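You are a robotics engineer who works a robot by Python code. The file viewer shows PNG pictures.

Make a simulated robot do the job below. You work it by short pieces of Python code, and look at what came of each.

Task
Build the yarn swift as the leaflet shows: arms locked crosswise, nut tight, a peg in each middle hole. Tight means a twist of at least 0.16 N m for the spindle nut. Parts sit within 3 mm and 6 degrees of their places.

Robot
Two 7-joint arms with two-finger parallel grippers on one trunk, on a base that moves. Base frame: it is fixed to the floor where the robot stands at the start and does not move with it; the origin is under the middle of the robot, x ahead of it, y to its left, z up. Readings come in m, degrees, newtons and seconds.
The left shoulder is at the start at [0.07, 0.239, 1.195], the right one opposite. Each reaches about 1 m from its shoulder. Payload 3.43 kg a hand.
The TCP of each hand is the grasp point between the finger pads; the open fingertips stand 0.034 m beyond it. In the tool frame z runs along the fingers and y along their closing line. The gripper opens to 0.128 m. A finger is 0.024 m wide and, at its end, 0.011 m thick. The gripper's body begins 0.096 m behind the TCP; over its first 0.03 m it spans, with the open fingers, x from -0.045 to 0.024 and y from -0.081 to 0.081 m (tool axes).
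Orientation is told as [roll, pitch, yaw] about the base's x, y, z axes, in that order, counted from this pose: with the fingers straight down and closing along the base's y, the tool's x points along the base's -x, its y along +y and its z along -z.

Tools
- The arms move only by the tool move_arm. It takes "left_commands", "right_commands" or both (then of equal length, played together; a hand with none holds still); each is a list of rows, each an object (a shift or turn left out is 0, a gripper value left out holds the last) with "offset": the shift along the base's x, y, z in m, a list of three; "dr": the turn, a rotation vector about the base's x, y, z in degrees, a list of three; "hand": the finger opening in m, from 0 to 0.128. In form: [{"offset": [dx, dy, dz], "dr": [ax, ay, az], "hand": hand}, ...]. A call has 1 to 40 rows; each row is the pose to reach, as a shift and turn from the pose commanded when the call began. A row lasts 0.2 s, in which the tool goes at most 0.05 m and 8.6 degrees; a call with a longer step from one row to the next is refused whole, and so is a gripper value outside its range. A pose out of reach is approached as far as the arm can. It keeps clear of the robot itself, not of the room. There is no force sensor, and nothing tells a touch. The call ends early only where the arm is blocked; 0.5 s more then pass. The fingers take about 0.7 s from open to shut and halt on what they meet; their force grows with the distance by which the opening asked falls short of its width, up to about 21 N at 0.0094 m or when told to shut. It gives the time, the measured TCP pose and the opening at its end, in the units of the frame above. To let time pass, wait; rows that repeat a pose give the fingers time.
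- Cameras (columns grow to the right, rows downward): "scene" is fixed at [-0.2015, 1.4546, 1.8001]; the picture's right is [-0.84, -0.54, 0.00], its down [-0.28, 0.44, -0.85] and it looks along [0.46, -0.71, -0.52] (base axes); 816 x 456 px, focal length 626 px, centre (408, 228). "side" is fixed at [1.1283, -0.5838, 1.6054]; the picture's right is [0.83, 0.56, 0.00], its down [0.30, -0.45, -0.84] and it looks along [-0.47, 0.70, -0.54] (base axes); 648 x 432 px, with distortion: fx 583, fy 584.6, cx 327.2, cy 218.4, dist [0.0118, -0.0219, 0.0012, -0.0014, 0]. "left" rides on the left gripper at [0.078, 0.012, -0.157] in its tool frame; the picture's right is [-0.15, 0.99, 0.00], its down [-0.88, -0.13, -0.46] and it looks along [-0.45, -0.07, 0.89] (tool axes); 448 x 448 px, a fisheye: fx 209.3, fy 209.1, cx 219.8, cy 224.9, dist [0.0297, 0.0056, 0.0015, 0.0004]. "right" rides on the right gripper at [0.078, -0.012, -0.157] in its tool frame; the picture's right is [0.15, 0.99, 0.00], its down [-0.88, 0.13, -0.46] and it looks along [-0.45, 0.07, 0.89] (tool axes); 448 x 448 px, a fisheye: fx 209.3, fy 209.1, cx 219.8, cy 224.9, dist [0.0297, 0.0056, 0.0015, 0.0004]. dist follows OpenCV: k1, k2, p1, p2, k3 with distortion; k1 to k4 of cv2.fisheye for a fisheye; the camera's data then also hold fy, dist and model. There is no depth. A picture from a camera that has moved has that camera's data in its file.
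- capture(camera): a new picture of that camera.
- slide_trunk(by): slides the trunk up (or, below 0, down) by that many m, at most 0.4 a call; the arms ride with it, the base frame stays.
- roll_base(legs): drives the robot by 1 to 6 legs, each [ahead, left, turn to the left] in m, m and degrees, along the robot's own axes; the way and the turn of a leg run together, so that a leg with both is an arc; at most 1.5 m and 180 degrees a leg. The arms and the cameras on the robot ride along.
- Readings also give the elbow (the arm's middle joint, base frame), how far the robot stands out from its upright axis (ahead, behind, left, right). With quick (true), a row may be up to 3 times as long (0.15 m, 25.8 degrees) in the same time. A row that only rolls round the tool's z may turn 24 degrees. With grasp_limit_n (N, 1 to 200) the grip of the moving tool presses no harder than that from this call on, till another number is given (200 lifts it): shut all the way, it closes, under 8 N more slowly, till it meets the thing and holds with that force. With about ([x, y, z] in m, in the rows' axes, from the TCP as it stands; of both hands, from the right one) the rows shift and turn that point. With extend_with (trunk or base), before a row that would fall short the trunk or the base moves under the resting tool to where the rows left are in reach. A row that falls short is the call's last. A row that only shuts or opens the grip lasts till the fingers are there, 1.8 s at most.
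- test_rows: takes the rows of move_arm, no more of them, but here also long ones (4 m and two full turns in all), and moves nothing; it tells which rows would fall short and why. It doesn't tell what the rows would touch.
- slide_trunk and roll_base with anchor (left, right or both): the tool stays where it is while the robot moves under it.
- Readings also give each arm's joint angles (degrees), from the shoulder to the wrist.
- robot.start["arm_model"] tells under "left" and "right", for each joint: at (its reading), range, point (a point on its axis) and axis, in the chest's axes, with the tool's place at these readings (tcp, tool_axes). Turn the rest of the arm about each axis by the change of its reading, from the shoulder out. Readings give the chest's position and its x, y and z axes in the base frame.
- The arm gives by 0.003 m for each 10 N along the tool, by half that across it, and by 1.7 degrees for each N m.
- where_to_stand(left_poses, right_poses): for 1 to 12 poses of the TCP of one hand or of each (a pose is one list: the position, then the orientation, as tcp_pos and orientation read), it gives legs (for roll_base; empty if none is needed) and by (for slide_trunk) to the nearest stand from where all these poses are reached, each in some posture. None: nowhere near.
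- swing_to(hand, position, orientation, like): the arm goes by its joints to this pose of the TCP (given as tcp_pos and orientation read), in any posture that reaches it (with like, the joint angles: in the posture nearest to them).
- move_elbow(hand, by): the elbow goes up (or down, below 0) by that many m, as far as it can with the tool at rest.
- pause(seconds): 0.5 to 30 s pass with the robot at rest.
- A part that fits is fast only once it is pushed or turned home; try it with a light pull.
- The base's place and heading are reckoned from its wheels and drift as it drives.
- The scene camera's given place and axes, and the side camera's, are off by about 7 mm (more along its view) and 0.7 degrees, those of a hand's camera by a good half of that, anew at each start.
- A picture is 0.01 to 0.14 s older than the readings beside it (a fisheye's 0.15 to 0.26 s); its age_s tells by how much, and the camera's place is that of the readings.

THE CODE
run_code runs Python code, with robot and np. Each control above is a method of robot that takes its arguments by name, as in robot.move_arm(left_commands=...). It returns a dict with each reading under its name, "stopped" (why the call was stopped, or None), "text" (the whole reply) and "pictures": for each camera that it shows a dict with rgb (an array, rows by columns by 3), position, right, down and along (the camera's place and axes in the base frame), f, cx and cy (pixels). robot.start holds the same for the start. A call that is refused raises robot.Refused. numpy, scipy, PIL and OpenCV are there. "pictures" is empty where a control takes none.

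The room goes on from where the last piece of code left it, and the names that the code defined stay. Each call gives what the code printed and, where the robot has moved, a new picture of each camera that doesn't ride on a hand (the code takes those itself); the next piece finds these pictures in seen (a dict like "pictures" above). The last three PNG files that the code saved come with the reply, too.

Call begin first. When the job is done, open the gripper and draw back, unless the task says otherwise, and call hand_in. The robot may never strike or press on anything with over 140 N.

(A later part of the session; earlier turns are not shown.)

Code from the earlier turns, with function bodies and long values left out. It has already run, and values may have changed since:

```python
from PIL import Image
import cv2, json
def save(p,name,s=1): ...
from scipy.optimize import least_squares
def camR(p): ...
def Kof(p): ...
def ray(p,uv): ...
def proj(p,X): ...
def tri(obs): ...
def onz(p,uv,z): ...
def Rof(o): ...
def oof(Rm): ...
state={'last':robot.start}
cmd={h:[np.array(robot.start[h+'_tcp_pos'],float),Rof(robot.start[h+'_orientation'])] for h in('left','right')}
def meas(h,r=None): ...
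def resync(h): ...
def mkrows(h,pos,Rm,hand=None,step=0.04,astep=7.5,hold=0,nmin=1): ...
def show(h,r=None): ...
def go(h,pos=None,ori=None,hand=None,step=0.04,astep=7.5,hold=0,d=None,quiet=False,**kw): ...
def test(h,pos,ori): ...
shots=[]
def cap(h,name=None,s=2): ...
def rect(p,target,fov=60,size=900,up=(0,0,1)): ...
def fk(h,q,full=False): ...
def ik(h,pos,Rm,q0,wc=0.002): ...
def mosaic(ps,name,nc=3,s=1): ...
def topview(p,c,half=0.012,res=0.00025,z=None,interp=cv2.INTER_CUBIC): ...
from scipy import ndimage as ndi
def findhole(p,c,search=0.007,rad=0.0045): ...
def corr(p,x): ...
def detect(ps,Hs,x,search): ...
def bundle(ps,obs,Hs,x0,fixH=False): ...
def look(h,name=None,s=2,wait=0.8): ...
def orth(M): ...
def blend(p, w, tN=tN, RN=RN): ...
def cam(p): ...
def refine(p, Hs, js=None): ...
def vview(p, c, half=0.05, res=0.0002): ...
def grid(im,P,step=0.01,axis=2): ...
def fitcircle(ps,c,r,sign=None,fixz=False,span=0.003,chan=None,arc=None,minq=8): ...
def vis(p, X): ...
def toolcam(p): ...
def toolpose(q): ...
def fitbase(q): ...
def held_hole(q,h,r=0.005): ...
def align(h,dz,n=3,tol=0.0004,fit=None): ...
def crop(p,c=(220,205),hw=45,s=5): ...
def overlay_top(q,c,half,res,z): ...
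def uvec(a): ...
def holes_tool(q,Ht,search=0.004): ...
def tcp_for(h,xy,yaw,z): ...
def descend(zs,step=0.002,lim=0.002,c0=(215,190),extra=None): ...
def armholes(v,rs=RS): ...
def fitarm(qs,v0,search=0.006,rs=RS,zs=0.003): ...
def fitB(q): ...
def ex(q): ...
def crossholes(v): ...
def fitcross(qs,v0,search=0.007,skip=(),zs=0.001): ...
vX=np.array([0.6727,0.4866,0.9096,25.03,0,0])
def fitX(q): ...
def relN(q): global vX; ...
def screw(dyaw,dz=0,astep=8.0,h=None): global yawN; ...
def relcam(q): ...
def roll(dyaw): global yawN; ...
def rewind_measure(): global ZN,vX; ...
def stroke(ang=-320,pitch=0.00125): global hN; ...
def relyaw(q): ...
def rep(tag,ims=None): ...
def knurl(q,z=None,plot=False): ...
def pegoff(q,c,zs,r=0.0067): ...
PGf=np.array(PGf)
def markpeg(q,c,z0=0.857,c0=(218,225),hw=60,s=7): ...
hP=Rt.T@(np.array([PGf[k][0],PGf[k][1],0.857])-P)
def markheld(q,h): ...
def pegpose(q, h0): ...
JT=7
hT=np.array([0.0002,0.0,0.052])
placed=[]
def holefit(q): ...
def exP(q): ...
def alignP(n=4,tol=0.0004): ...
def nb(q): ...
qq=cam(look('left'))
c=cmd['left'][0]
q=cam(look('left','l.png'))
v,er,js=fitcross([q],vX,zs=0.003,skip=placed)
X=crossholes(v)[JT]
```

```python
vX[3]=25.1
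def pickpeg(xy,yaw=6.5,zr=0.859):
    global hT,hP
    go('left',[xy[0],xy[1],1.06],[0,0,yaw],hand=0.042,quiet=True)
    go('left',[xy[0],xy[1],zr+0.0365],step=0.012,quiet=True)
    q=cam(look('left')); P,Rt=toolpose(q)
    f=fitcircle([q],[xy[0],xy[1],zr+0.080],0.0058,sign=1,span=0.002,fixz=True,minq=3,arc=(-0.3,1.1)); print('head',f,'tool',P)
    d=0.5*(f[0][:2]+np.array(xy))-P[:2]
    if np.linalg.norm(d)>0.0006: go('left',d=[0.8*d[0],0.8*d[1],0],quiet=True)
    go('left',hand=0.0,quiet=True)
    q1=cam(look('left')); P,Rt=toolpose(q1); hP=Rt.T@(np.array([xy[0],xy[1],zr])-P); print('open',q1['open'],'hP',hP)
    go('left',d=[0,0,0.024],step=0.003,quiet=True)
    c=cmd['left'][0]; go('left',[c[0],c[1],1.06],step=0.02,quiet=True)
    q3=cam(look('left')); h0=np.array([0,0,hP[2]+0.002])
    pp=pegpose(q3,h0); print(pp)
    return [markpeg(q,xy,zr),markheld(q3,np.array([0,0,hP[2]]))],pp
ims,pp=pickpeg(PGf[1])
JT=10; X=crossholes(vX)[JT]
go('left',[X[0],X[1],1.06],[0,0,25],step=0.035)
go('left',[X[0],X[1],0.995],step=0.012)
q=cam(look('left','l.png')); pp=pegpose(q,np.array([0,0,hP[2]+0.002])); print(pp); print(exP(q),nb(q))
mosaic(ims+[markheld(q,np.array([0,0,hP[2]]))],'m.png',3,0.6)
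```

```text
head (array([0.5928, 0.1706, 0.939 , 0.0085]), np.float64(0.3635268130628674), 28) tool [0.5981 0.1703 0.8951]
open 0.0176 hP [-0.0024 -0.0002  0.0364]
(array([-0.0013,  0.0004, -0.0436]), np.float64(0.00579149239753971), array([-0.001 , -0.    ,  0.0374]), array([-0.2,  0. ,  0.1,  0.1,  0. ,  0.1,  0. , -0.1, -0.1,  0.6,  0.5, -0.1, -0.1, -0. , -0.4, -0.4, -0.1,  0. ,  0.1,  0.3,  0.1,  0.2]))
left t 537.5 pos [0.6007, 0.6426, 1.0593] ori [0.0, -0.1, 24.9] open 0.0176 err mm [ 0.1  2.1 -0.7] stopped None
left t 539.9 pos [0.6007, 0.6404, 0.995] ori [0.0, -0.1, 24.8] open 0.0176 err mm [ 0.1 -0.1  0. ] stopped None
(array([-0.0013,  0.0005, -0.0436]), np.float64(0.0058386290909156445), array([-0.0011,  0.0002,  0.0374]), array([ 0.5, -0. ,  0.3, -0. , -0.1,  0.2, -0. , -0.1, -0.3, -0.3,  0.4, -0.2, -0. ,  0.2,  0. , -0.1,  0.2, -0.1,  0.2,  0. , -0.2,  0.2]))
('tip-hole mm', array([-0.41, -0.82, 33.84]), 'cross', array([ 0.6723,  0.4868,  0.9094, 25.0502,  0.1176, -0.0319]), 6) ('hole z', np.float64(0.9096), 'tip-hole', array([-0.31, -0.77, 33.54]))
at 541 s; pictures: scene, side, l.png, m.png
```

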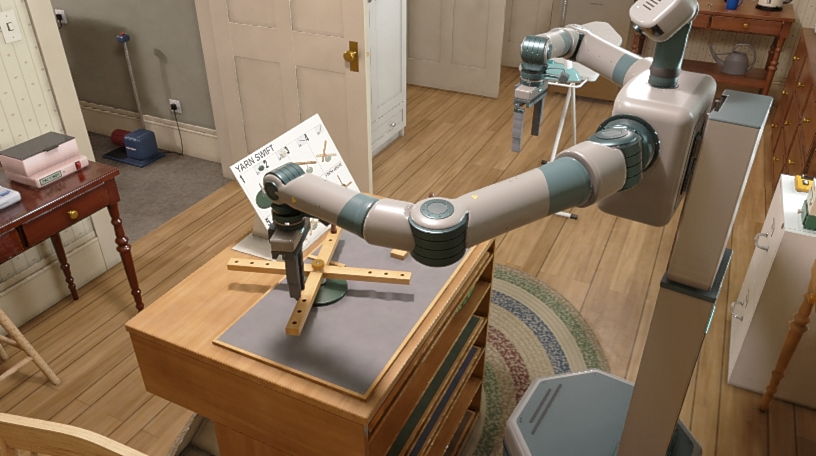

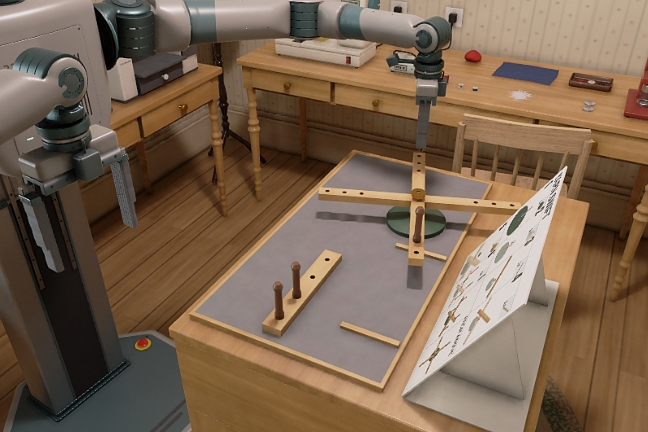

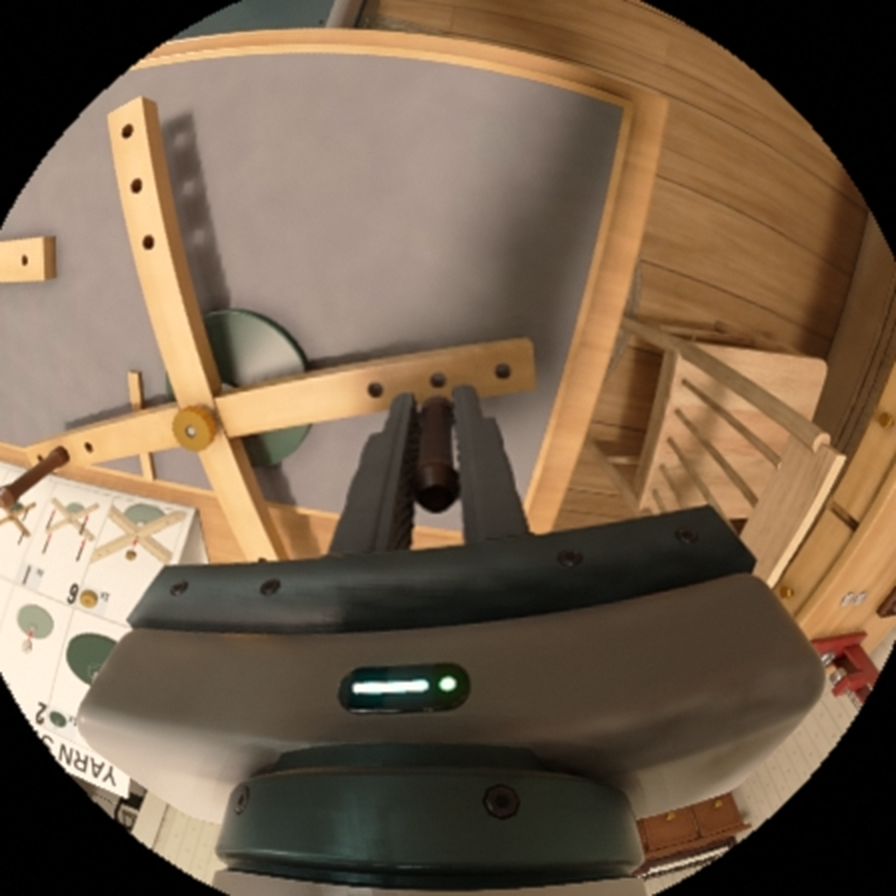

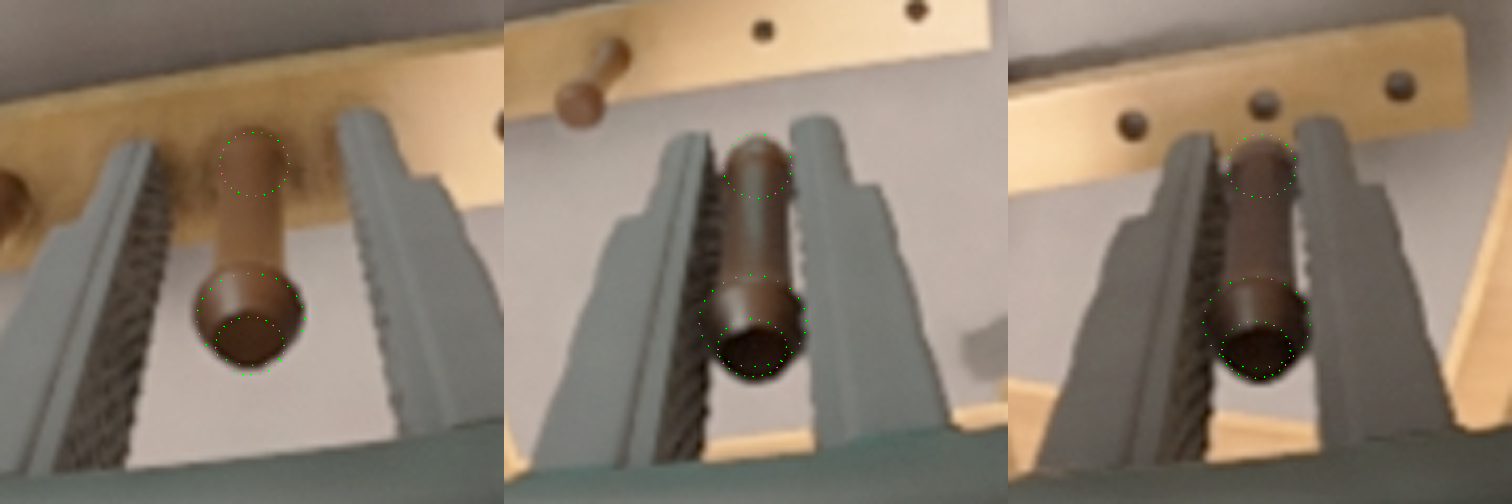

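```python
hT=np.array([-0.0016,0.0002,hP[2]+0.0163])
def insert():
    q=cam(look('left')); e_=exP(q); zh=crossholes(holefit(q)[0])[JT][2]
    d=-e_[1][:2]/1000; c=cmd['left'][0]
    z0=zh+hT[2]
    go('left',[c[0]+d[0],c[1]+d[1],z0+0.005],step=0.008,quiet=True)
    alignP()
    ims=[]
    for dz in(-0.001,-0.004,-0.008,-0.012,-0.0155,-0.0175):
        c=cmd['left'][0]; go('left',[c[0],c[1],z0+dz],step=0.001,quiet=True)
        q=cam(look('left')); ims.append(crop(q,(218,215))); e_=exP(q); n_=nb(q); print(dz,e_,n_)
        hz=n_[1] if n_ else crossholes(e_[3])[JT][2]
        if dz>-0.013 and zh-hz>0.0022: print('arm dips early'); break
    mosaic(ims,'m.png',3)
insert()
```

```text
('tip-hole mm', array([0.89, 0.02, 3.75]), 'cross', array([ 0.672 ,  0.4864,  0.91  , 25.0265,  0.2221,  0.0993]), 6)
('tip-hole mm', array([ 0.4 , -0.02,  4.09]), 'cross', array([ 0.6721,  0.4866,  0.9096, 25.0942,  0.2663,  0.0961]), 6)
('tip-hole mm', array([ 0.35, -0.07,  4.37]), 'cross', array([ 0.672 ,  0.4867,  0.9095, 25.0681,  0.2129,  0.0443]), 6)
-0.001 ('tip-hole mm', array([-0.4 , -0.93, -0.91]), 'cross', array([ 0.6725,  0.4872,  0.9093, 25.0632,  0.2828,  0.1079]), 6) ('hole z', np.float64(0.9106), 'tip-hole', array([-0.16, -0.78, -1.92]))
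-0.004 ('tip-hole mm', array([-0.77, -0.4 , -3.92]), 'cross', array([ 0.6726,  0.4867,  0.9098, 25.2737,  0.161 ,  0.038 ]), 5) ('hole z', np.float64(0.9106), 'tip-hole', array([-0.61, -0.3 , -4.58]))
-0.008 ('tip-hole mm', array([-0.13,  0.34, -8.64]), 'cross', array([ 0.673 ,  0.4869,  0.9094, 25.2432,  0.2945,  0.1222]), 4) ('hole z', np.float64(0.9104), 'tip-hole', array([ 0.05,  0.43, -9.32]))
-0.012 ('tip-hole mm', array([ -0.96,   0.14, -12.56]), 'cross', array([ 0.6723,  0.4869,  0.9098, 25.088 ,  0.1757,  0.2079]), 4) ('hole z', np.float64(0.911), 'tip-hole', array([ -0.72,   0.21, -13.17]))
-0.0155 ('tip-hole mm', array([ -0.72,   0.35, -15.27]), 'cross', array([ 0.6722,  0.4873,  0.9094, 25.2541,  0.2233,  0.0337]), 4) ('hole z', np.float64(0.9099), 'tip-hole', array([ -0.62,   0.42, -15.72]))
-0.0175 ('tip-hole mm', array([  0.02,   0.22, -16.71]), 'cross', array([ 0.6727,  0.4872,  0.9093, 25.4143,  0.1611, -0.053 ]), 4) ('hole z', np.float64(0.9095), 'tip-hole', array([  0.01,   0.27, -17.03]))
at 558 s; pictures: scene, side, m.png
```

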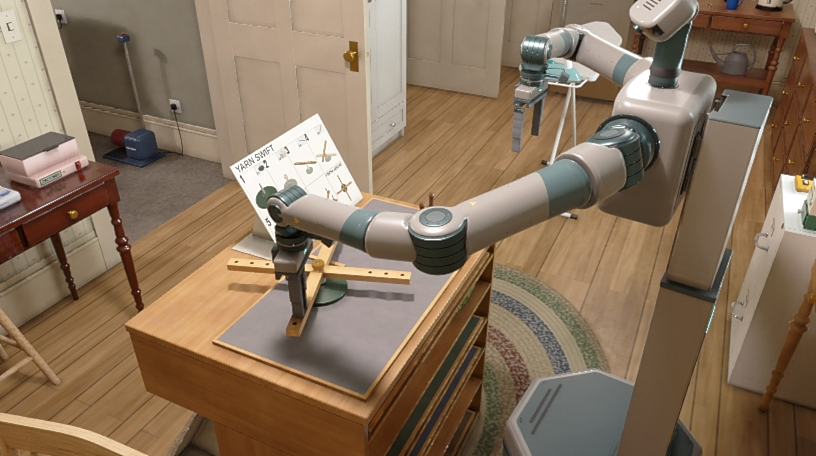

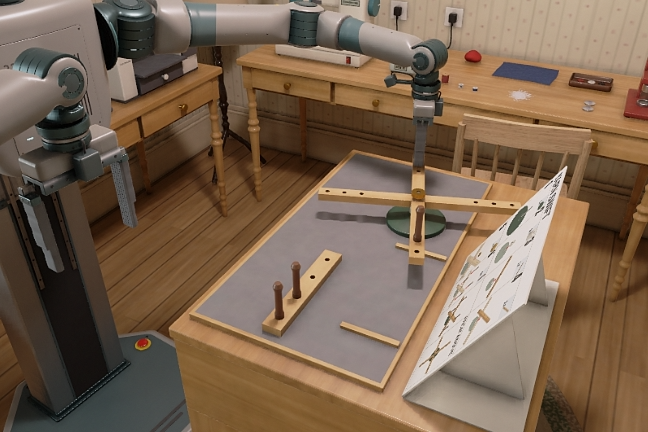

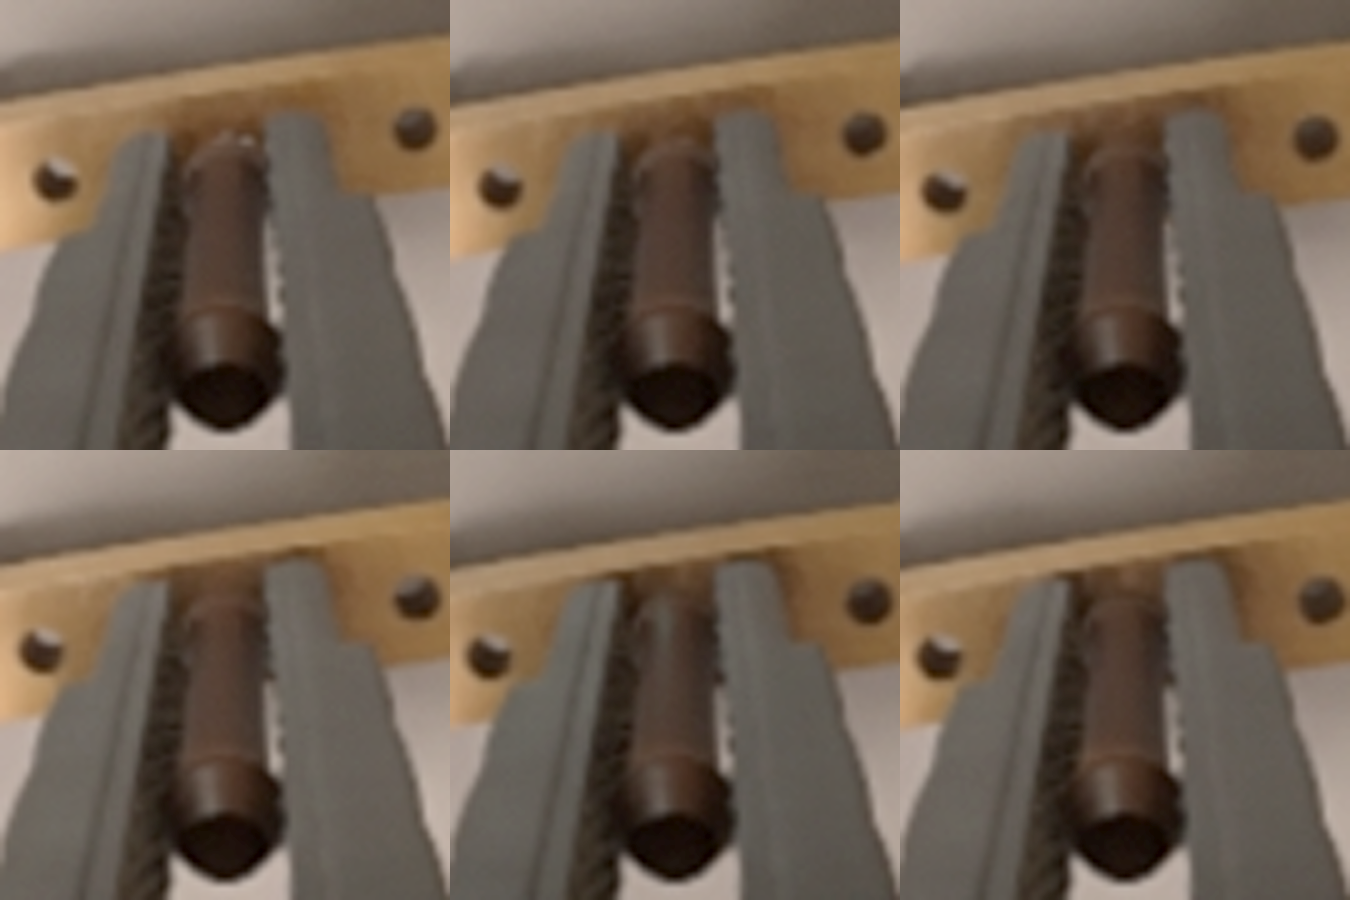

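```python
def releaseP():
    global vX
    go('left',d=[0,0,0.0008],quiet=True)
    go('left',hand=0.024,quiet=True); go('left',hand=0.042,quiet=True)
    qq=cam(look('left'))
    c=cmd['left'][0]; go('left',[c[0],c[1],c[2]+0.114],step=0.015)
    placed.append(JT)
    q=cam(look('left')); v,er,js=fitcross([q],vX,zs=0.003,skip=placed); print(v,er,js); X=crossholes(v)[JT]; vX[3]=v[3]
    return [markpeg(x,X[:2],X[2]) for x in(qq,q)]
def pickpeg(xy,yaw=6.5,zr=0.859):
    global hT,hP
    go('left',[xy[0],xy[1],1.06],[0,0,yaw],hand=0.042,quiet=True)
    go('left',[xy[0],xy[1],zr+0.0365],step=0.012,quiet=True)
    q=cam(look('left')); P,Rt=toolpose(q); print('tool',P)
    d=np.array(xy)-P[:2]
    if np.linalg.norm(d)>0.0008: go('left',d=[0.6*d[0],0.6*d[1],0],quiet=True)
    go('left',hand=0.0,quiet=True)
    q1=cam(look('left')); P,Rt=toolpose(q1); hP=Rt.T@(np.array([xy[0],xy[1],zr])-P); print('open',q1['open'],'hP',hP)
    go('left',d=[0,0,0.024],step=0.003,quiet=True)
    c=cmd['left'][0]; go('left',[c[0],c[1],1.06],step=0.02,quiet=True)
    q3=cam(look('left')); h0=np.array([0,0,hP[2]+0.002])
    pp=pegpose(q3,h0); print(pp)
    return [markpeg(q,xy,zr),markheld(q3,np.array([0,0,hP[2]]))],pp
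im0=releaseP()
ims,pp=pickpeg(PGf[2])
JT=1; X=crossholes(vX)[JT]
go('left',[X[0],X[1],1.06],[0,0,-65],step=0.035)
go('left',[X[0],X[1],0.995],step=0.012)
q=cam(look('left','l.png')); pp=pegpose(q,np.array([0,0,hP[2]+0.002])); print(pp); print(exP(q),nb(q))
mosaic(im0+ims+[markheld(q,np.array([0,0,hP[2]]))],'m.png',3,0.6)
```

```text
left t 562.6 pos [0.5997, 0.6379, 1.06] ori [-0.1, 0.1, 24.9] open 0.0417 err mm [ 1.2 -2.6  0.6] stopped None
[ 0.6724  0.4869  0.9093 25.3371  0.1839 -0.0289] 0.02 [0, 1, 2, 3, 8, 9, 11]
tool [0.6045 0.1054 0.8947]
open 0.0177 hP [0.0007 0.0005 0.036 ]
(array([ 0.    ,  0.0005, -0.044 ]), np.float64(0.0057859010882863274), array([ 0.0008, -0.0001,  0.037 ]), array([ 0.1,  0. , -0. , -0.1, -0.1, -0.2,  0. , -0.1,  0.3,  0.2,  0.4,  0.1, -0.4, -0.3,  0.1, -0.3,  0. , -0.1,  0. , -0. ,  0.1,  0.2]))
left t 581.2 pos [0.5184, 0.4115, 1.0613] ori [0.1, -0.1, -64.7] open 0.0177 err mm [-0.7 -2.3  1.3] stopped None
left t 582.9 pos [0.5185, 0.4142, 0.9959] ori [0.1, -0.1, -64.7] open 0.0177 err mm [-0.6  0.4  0.9] stopped None
(array([ 0.0001,  0.0004, -0.044 ]), np.float64(0.005875677255520984), array([ 0.0007, -0.0001,  0.037 ]), array([-1.1, -0.4,  0. , -0.1,  0.1,  0. ,  0.3, -0.1, -0.2,  0.4,  0.3,  0.2, -0.4, -0.3,  0.1, -0.3,  0.1, -0.2,  0. , -0.1,  0.1,  0.1]))
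('tip-hole mm', array([ 0.3 , -2.19, 33.76]), 'cross', array([ 0.6731,  0.4866,  0.9088, 25.0956, -0.027 , -0.1387]), 7) ('hole z', np.float64(0.909), 'tip-hole', array([ 0.25, -2.21, 33.69]))
at 584 s; pictures: scene, side, l.png, m.png
```

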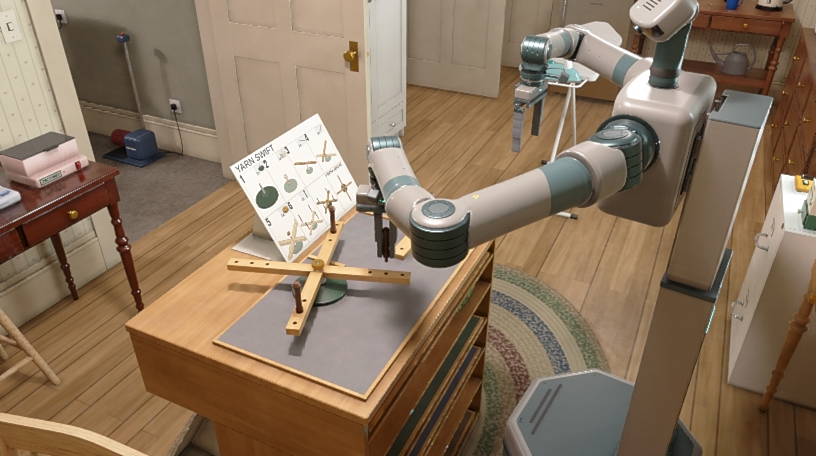

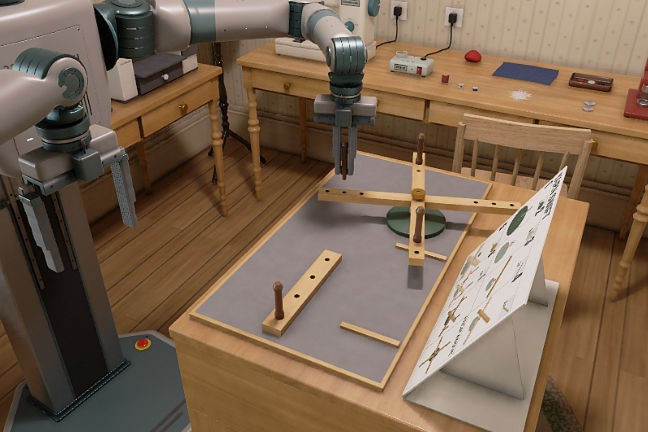

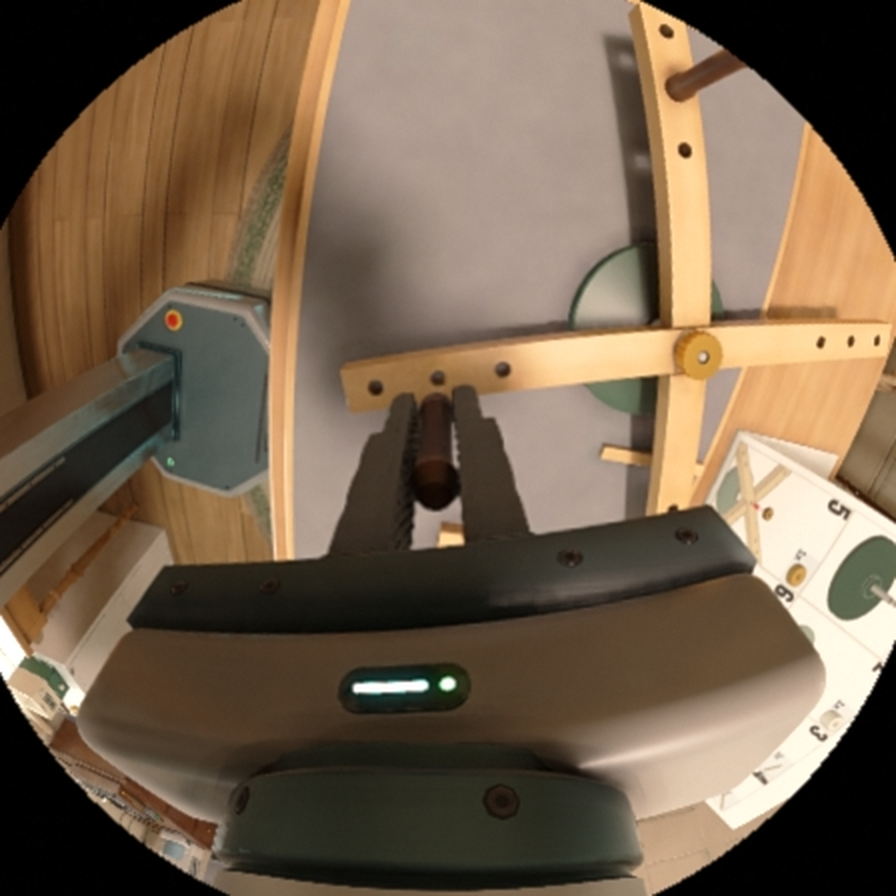

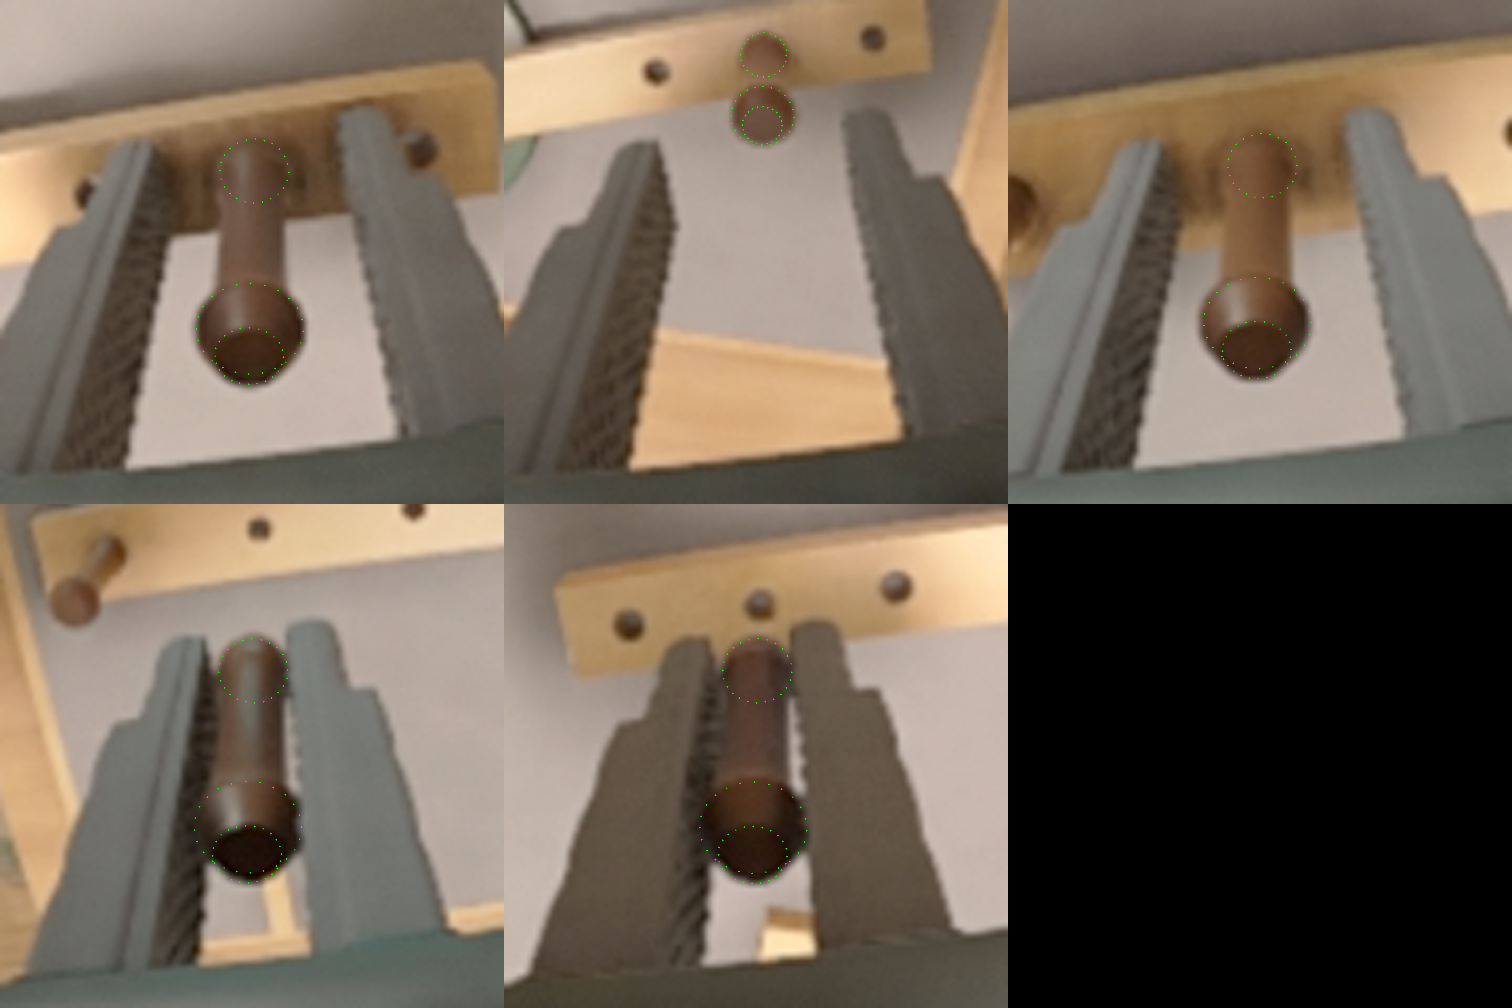

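```python
hT=np.array([0.0001,0.0,hP[2]+0.0163]); vX[3]=25.1
insert()
```

```text
('tip-hole mm', array([ 0.17, -0.12,  4.72]), 'cross', array([ 0.6734,  0.4862,  0.9094, 25.1951, -0.1241, -0.1476]), 4)
-0.001 ('tip-hole mm', array([ 0.03,  0.63, -1.47]), 'cross', array([ 0.6734,  0.4863,  0.9095, 25.2455, -0.0747, -0.1179]), 4) ('hole z', np.float64(0.91), 'tip-hole', array([-0.07,  0.68, -1.73]))
-0.004 ('tip-hole mm', array([ 0.4 ,  0.54, -1.83]), 'cross', array([ 0.6723,  0.4866,  0.9097, 25.1105,  0.7898, -0.3087]), 4) ('hole z', np.float64(0.907), 'tip-hole', array([ 0.16,  0.76, -1.5 ]))
-0.008 ('tip-hole mm', array([-0.05,  0.69, -6.93]), 'cross', array([ 0.6734,  0.4865,  0.9099, 25.0954,  0.3408, -0.2474]), 4) ('hole z', np.float64(0.9088), 'tip-hole', array([-0.2 ,  0.75, -6.81]))
-0.012 ('tip-hole mm', array([ -0.93,   0.37, -13.32]), 'cross', array([ 0.6736,  0.4865,  0.9103, 25.3332, -0.144 , -0.1644]), 4) ('hole z', np.float64(0.9113), 'tip-hole', array([ -0.94,   0.21, -13.85]))
-0.0155 ('tip-hole mm', array([  0.23,   0.05, -14.9 ]), 'cross', array([ 0.6732,  0.4869,  0.9089, 25.1959,  0.1418, -0.2621]), 4) ('hole z', np.float64(0.9085), 'tip-hole', array([  0.12,   0.07, -14.95]))
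-0.0175 ('tip-hole mm', array([ -0.34,  -0.04, -16.95]), 'cross', array([ 0.674 ,  0.4866,  0.9092, 25.2028, -0.018 , -0.3299]), 4) ('hole z', np.float64(0.9097), 'tip-hole', array([ -0.38,  -0.13, -17.38]))
at 599 s; pictures: scene, side, m.png
```

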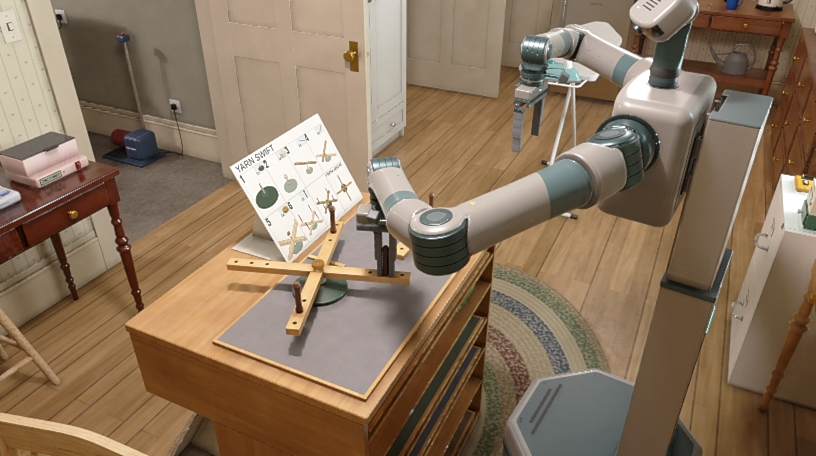

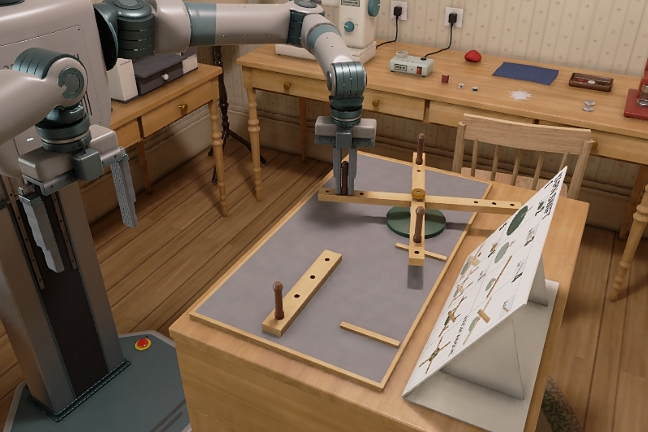

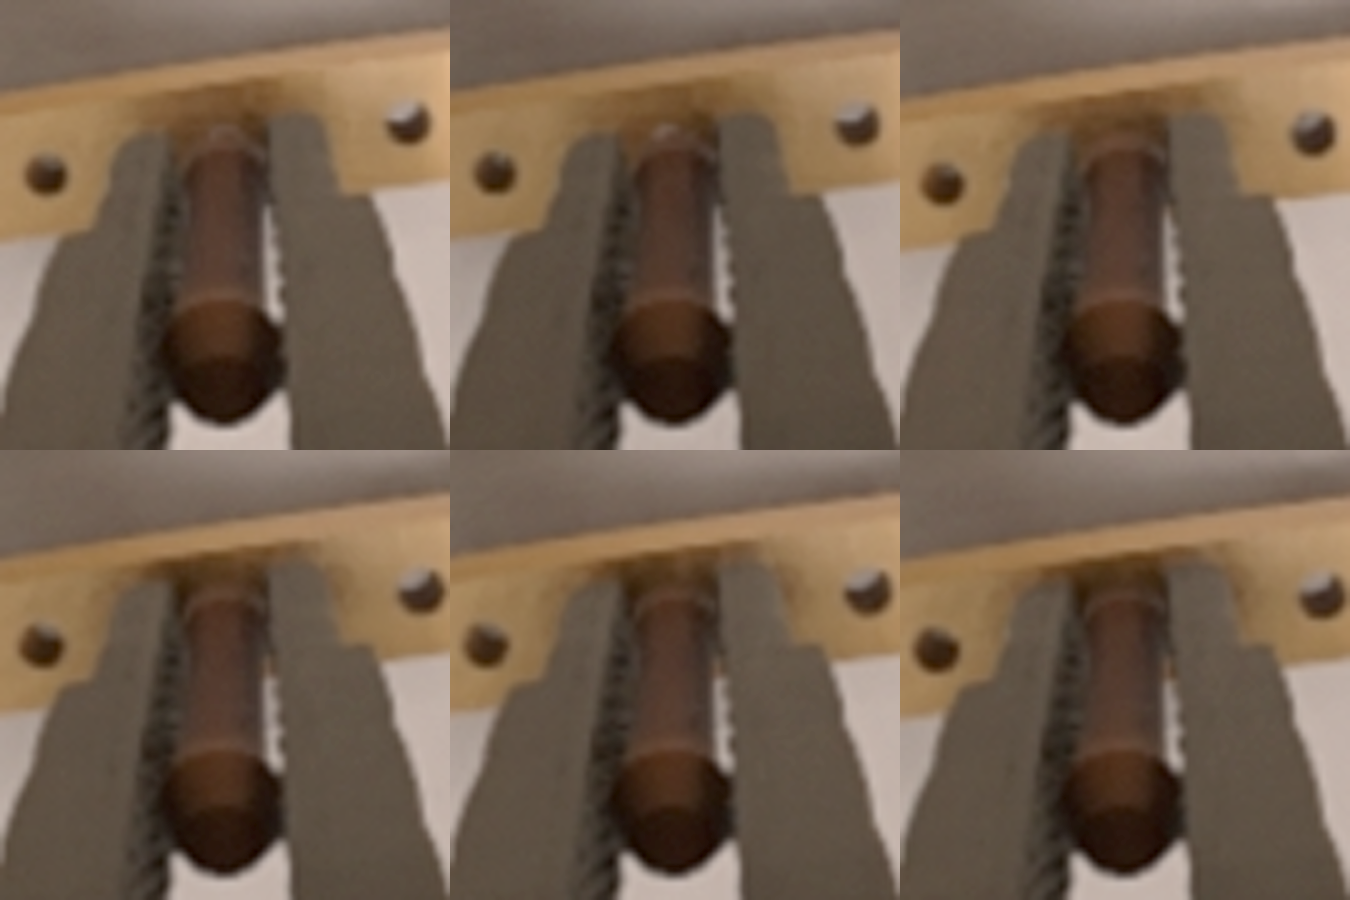

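```python
im0=releaseP()
ims,pp=pickpeg(PGf[3])
mosaic(im0+ims,'m.png',2,0.6)
c=cmd['left'][0]; go('left',[0.56,0.15,1.11],[0,0,6.5])
scn=seen['scene']
for nm,uv in(('white cabinet corner',(727,383)),('furniture leg',(763,411)),('dresser foot',(490,300))): print(nm,onz(scn,uv,0))
X=crossholes(vX)[4]
r=robot.where_to_stand(left_poses=[[X[0],X[1],1.07,0,0,-65],[X[0],X[1],0.94,0,0,-65]]); print(r['text'])
print(state['last']['stands out'])
```

```text
left t 602.9 pos [0.5191, 0.4133, 1.0606] ori [0.1, 0.0, -64.7] open 0.0415 err mm [-0.5 -1.4  1.9] stopped None
[ 0.6736  0.487   0.9088 25.2131  0.1961  0.0109] 0.03 [0, 2, 3, 4, 5, 8, 9, 11]
tool [0.6107 0.0413 0.8953]
open 0.0175 hP [-0.0005 -0.0003  0.036 ]
(array([-0.0007,  0.0004, -0.044 ]), np.float64(0.005754427501729248), array([0.0002, 0.0001, 0.037 ]), array([ 0.2,  0.1,  0.1, -0.1, -0.1, -0.2, -0.4,  0. ,  0. ,  0.5,  0.5, -0.1,  0. , -0.1, -0.3, -0.1,  0.1,  0. ,  0.1,  0.1, -0.1,  0.2]))
left t 619.6 pos [0.5579, 0.15, 1.1112] ori [0.0, 0.1, 6.6] open 0.0175 err mm [-2.1  0.   1.2] stopped None
white cabinet corner [[-0.2852 -0.7109  0.    ]]
furniture leg [[-0.4231 -0.6313  0.    ]]
dresser foot [[ 0.7286 -0.6766  0.    ]]
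legs: [[0.075, 0.225, 0.0], [0.0, 0.0, -30.0]]
by: 0.0
[0.607, 0.299, 0.534, 0.573]
at 620 s; pictures: scene, side, m.png
```

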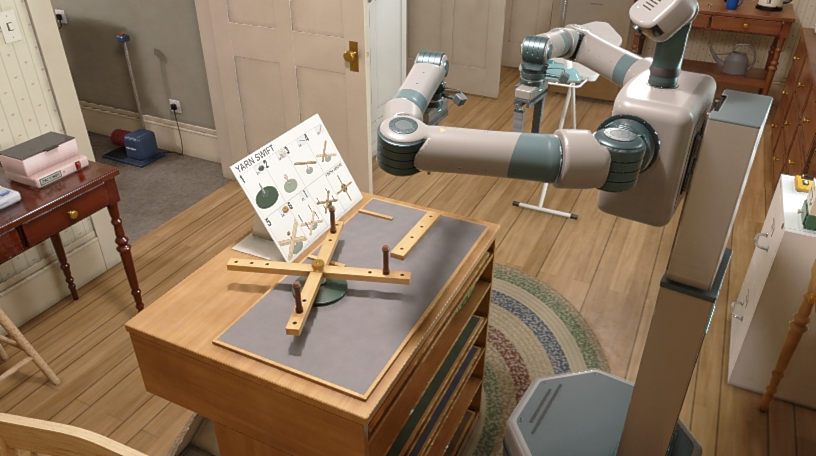

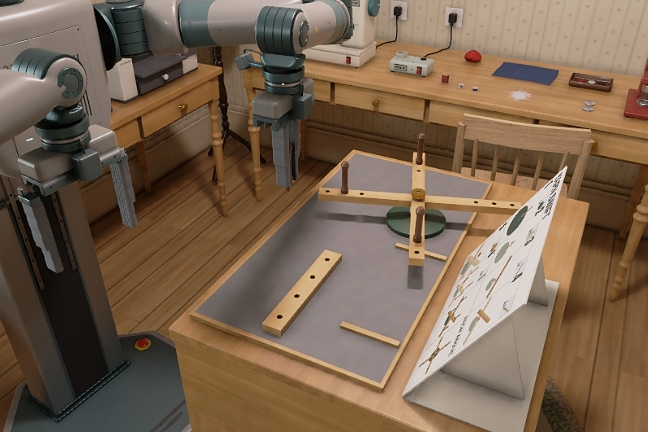

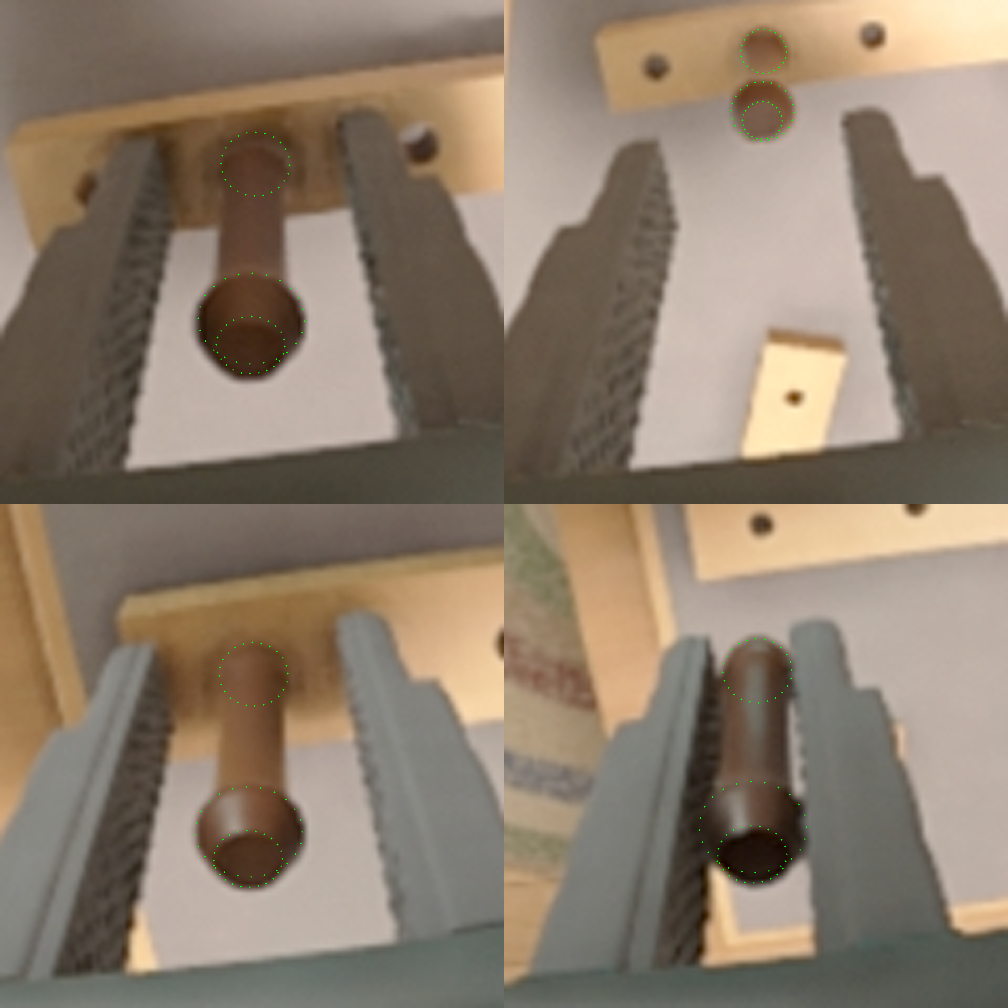

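```python
r=robot.roll_base(legs=[[0,0.23,0],[0,0,-22]]); state['last']=r; print(r['text'])
state['last']=robot.pause(seconds=1.0); resync('left'); resync('right')
X=crossholes(vX)[4]
test('left',[X[0],X[1],1.08],[0,0,-65])
r=robot.test_rows(left_commands=mkrows('left',[X[0],X[1],0.94],Rof([0,0,-65])));print(r['text'])
```

```text
time_s: 622.7
left_tcp_pos: [0.5734, 0.1524, 1.1102]
left_orientation: [0.0, 0.0, -16.0]
left_opening: 0.0175
left_joint angles: [93.2, 35.5, -80.0, 109.6, 96.4, -100.1, 81.6]
left_elbow: [0.5799, 0.4872, 1.2885]
right_tcp_pos: [0.3252, -0.0836, 1.1004]
right_orientation: [0.0, -0.1, -22.6]
right_opening: 0.1276
right_joint angles: [92.5, 41.1, -77.3, 135.6, -78.7, 98.6, -84.6]
right_elbow: [0.1917, -0.3875, 1.2814]
trunk travel left (down, up): [-0.74, 0.2]
robot x, y, heading: [0.0005, 0.2257, -22.9]
stands out: [0.607, 0.299, 0.536, 0.572]
chest position: [0.005, 0.2278, 1.2593]
chest axes: [[0.9227, -0.3854, -0.0042], [0.3854, 0.9228, -0.0006], [0.0041, -0.0011, 1.0]]
every row is in reach
every row is in reach
at 624 s; pictures: scene, side
```

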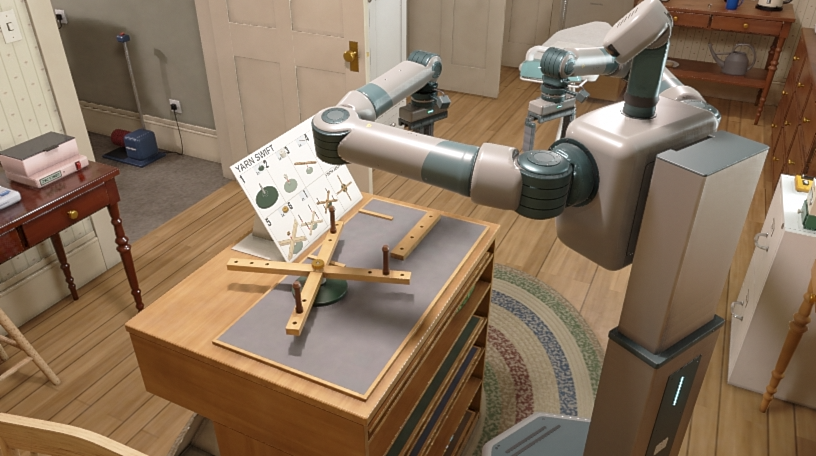

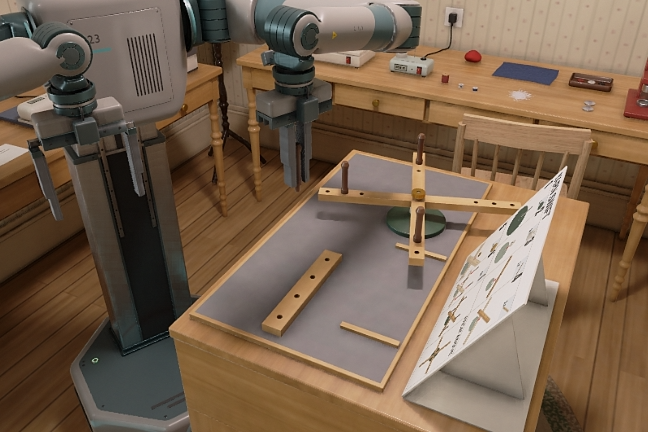

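```python
JT=4
go('left',[X[0],X[1],1.10],[0,0,-65],step=0.035)
go('left',[X[0],X[1],1.03],step=0.02)
q=cam(look('left','l.png'))
vX0=vX.copy()
im,px=overlay_top(q,[0.76,0.54],0.2,0.0005,0.9096)
for x in crossholes(vX): cv2.circle(im,px(x[0],x[1]),3,(0,255,0),-1)
Image.fromarray(im).save('m.png')
print(fitcross([q],vX,search=0.012,zs=0.003,skip=placed),q['q'])
```

```text
left t 627.7 pos [0.8267, 0.5582, 1.0991] ori [0.1, 0.5, -65.0] open 0.0175 err mm [ 0.2 -0.8 -0.9] stopped None
left t 628.9 pos [0.827, 0.5583, 1.0309] ori [-0.1, 0.0, -65.1] open 0.0175 err mm [ 0.5 -0.7  0.9] stopped None
(array([ 0.6749,  0.4804,  0.9093, 24.5506,  0.1715,  0.2098]), np.float64(0.12), [2, 3, 5, 8, 9, 11]) [81.9, 62.3, -74.0, 66.0, 83.0, -96.3, -39.7]
at 630 s; pictures: scene, side, l.png, m.png
```

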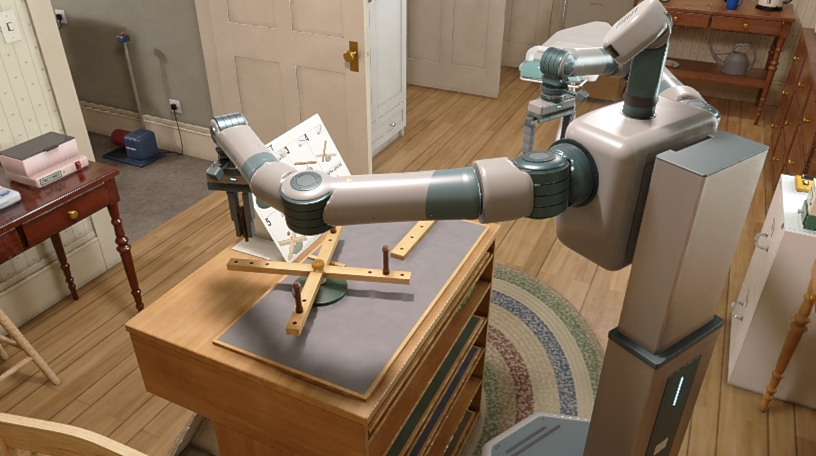

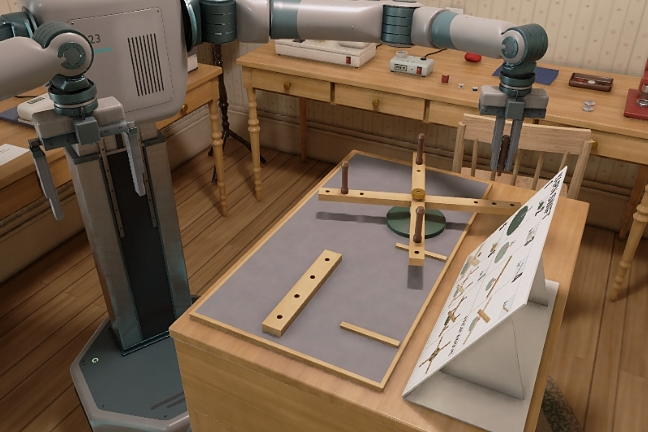

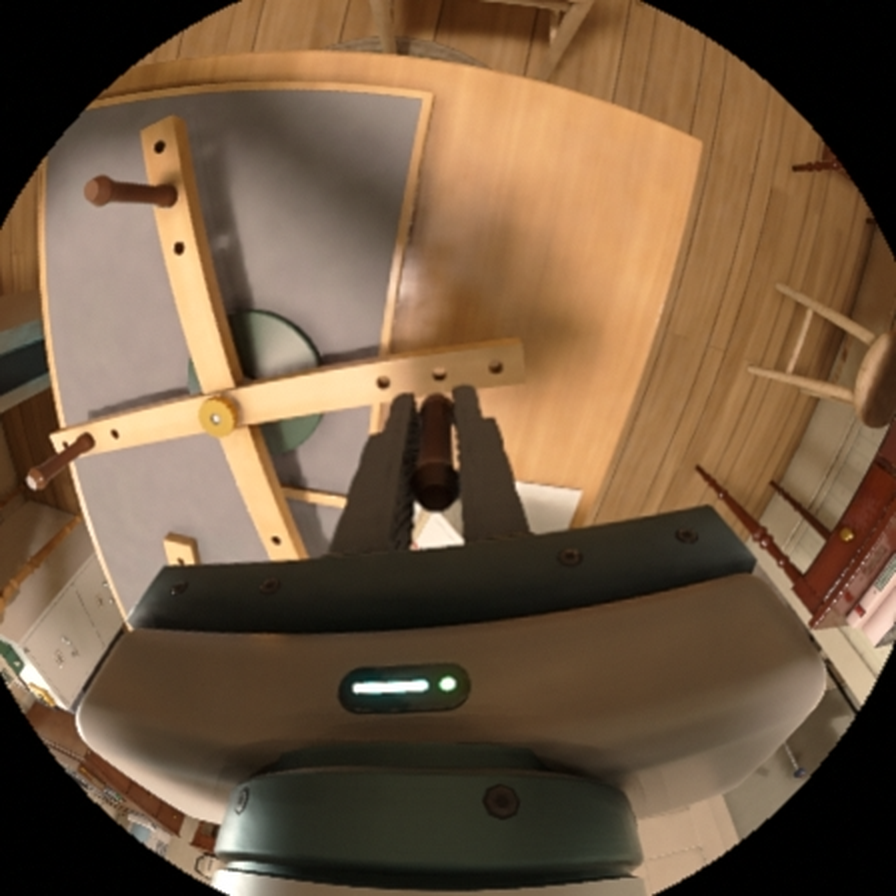

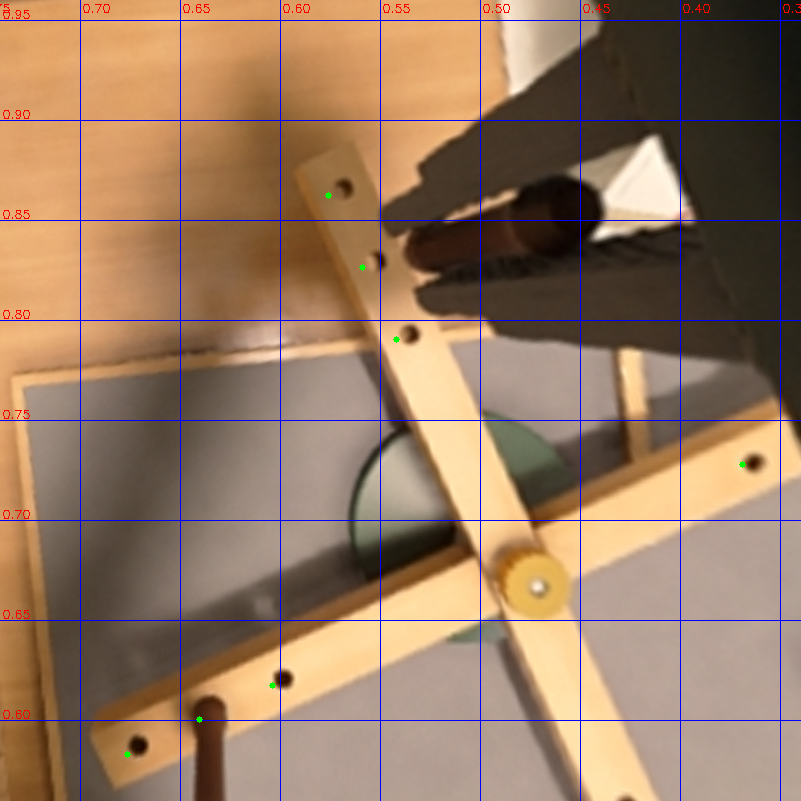

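```python
vX=np.array([0.6749,0.4804,0.9094,24.55,0,0])
def rimfit(q,c,r=0.0049):
    c=np.array(c,float).copy()
    d=c-q['position']; a0=np.arctan2(d[1],d[0])
    for it in range(3):
        th=a0+np.radians(np.linspace(-85,85,19)); u=np.c_[np.cos(th),np.sin(th),0*th]; s=np.linspace(-0.0025,0.0025,51)
        P=c+u[:,None,:]*(r+s)[None,:,None]
        m=proj(q,P.reshape(-1,3)).reshape(len(u),51,2).astype(np.float32)
        im=cv2.remap(np.asarray(q['rgb']).astype(np.float32),m[...,0],m[...,1],cv2.INTER_CUBIC)[...,:2].mean(2)
        gg=ndi.gaussian_filter1d(im,4,axis=1,order=1,mode='nearest'); E=P[np.arange(len(u)),gg.argmax(1)]
        s_=least_squares(lambda w:(np.hypot(E[:,0]-w[0],E[:,1]-w[1])-r)*1000,c[:2],loss='cauchy',f_scale=0.3,x_scale=0.001); c[:2]=s_.x
    return c,np.median(np.abs(s_.fun))
X=crossholes(vX)[JT]
go('left',[X[0],X[1],0.995],step=0.012)
q=cam(look('left')); pp=pegpose(q,np.array([0,0,hP[2]+0.002])); print(pp)
v,er,js=holefit(q); print(v,er,js); XX=crossholes(v)
for j in(3,4,5,8,9,11):
    f=findhole(q,XX[j]); rf=rimfit(q,XX[j]); print(j,XX[j],None if f is None else (f[2][:2]-XX[j][:2])*1000,(rf[0]-XX[j])[:2]*1000,rf[1])
im,P=topview(q,XX[JT],0.06,0.00012); im=np.clip(255*(im/255.)**0.7,0,255).astype(np.uint8)
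n=im.shape[0]//2
for j in(3,4,5):
    cv2.circle(im,(int(n-(XX[j][1]-XX[JT][1])/0.00012),int(n-(XX[j][0]-XX[JT][0])/0.00012)),int(0.005/0.00012),(0,255,0),1)
for s in(-1,1):
    a,b=[XX[JT]+s*0.015*uvec(v[3]+90)+t*uvec(v[3]) for t in(-0.06,0.06)]
    cv2.line(im,*[(int(n-(w[1]-XX[JT][1])/0.00012),int(n-(w[0]-XX[JT][0])/0.00012)) for w in(a,b)],(0,255,0),1)
Image.fromarray(im).save('m.png')
```

```text
left t 631.0 pos [0.8299, 0.552, 0.9955] ori [-0.1, 0.0, -65.1] open 0.0175 err mm [0.4 1.  0.5] stopped None
(array([-0.0008,  0.0002, -0.044 ]), np.float64(0.005933411144835339), array([ 0.   , -0.   ,  0.037]), array([-1.9, -0.1,  0.2,  0.1,  0.2, -0. , -0.2,  0.4,  0.2, -0.2, -0.2, -0.1, -0. ,  0.1, -0.2, -0.1,  0.1, -0. ,  0.3,  0.1, -0.1,  0.1]))
[ 0.6749  0.48    0.9092 24.6915  0.3298 -0.0364] 0.09 [2, 3, 5, 9, 11]
3 [0.793  0.5343 0.91  ] [-0.1125  0.2571] [-0.2074  0.878 ] 0.12427682514843785
4 [0.8293 0.5511 0.9102] [ 0.0115 -1.076 ] [-0.3706  1.1218] 0.24433096539395843
5 [0.8657 0.5678 0.9104] [ 0.2849 -0.0717] [-0.4542  0.8516] 0.10453167751235931
8 [0.7292 0.3619 0.9093] None [0.5011 2.4571] 0.4318212600253465
9 [0.6206 0.5982 0.9091] [-0.1036 -0.0352] [ 0.1458 -0.1031] 0.09538276059713971
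11 [0.5871 0.6708 0.9091] [ 0.0927 -0.3079] [ 0.1694 -0.3652] 0.1052020935935283
at 632 s; pictures: scene, side, m.png
```

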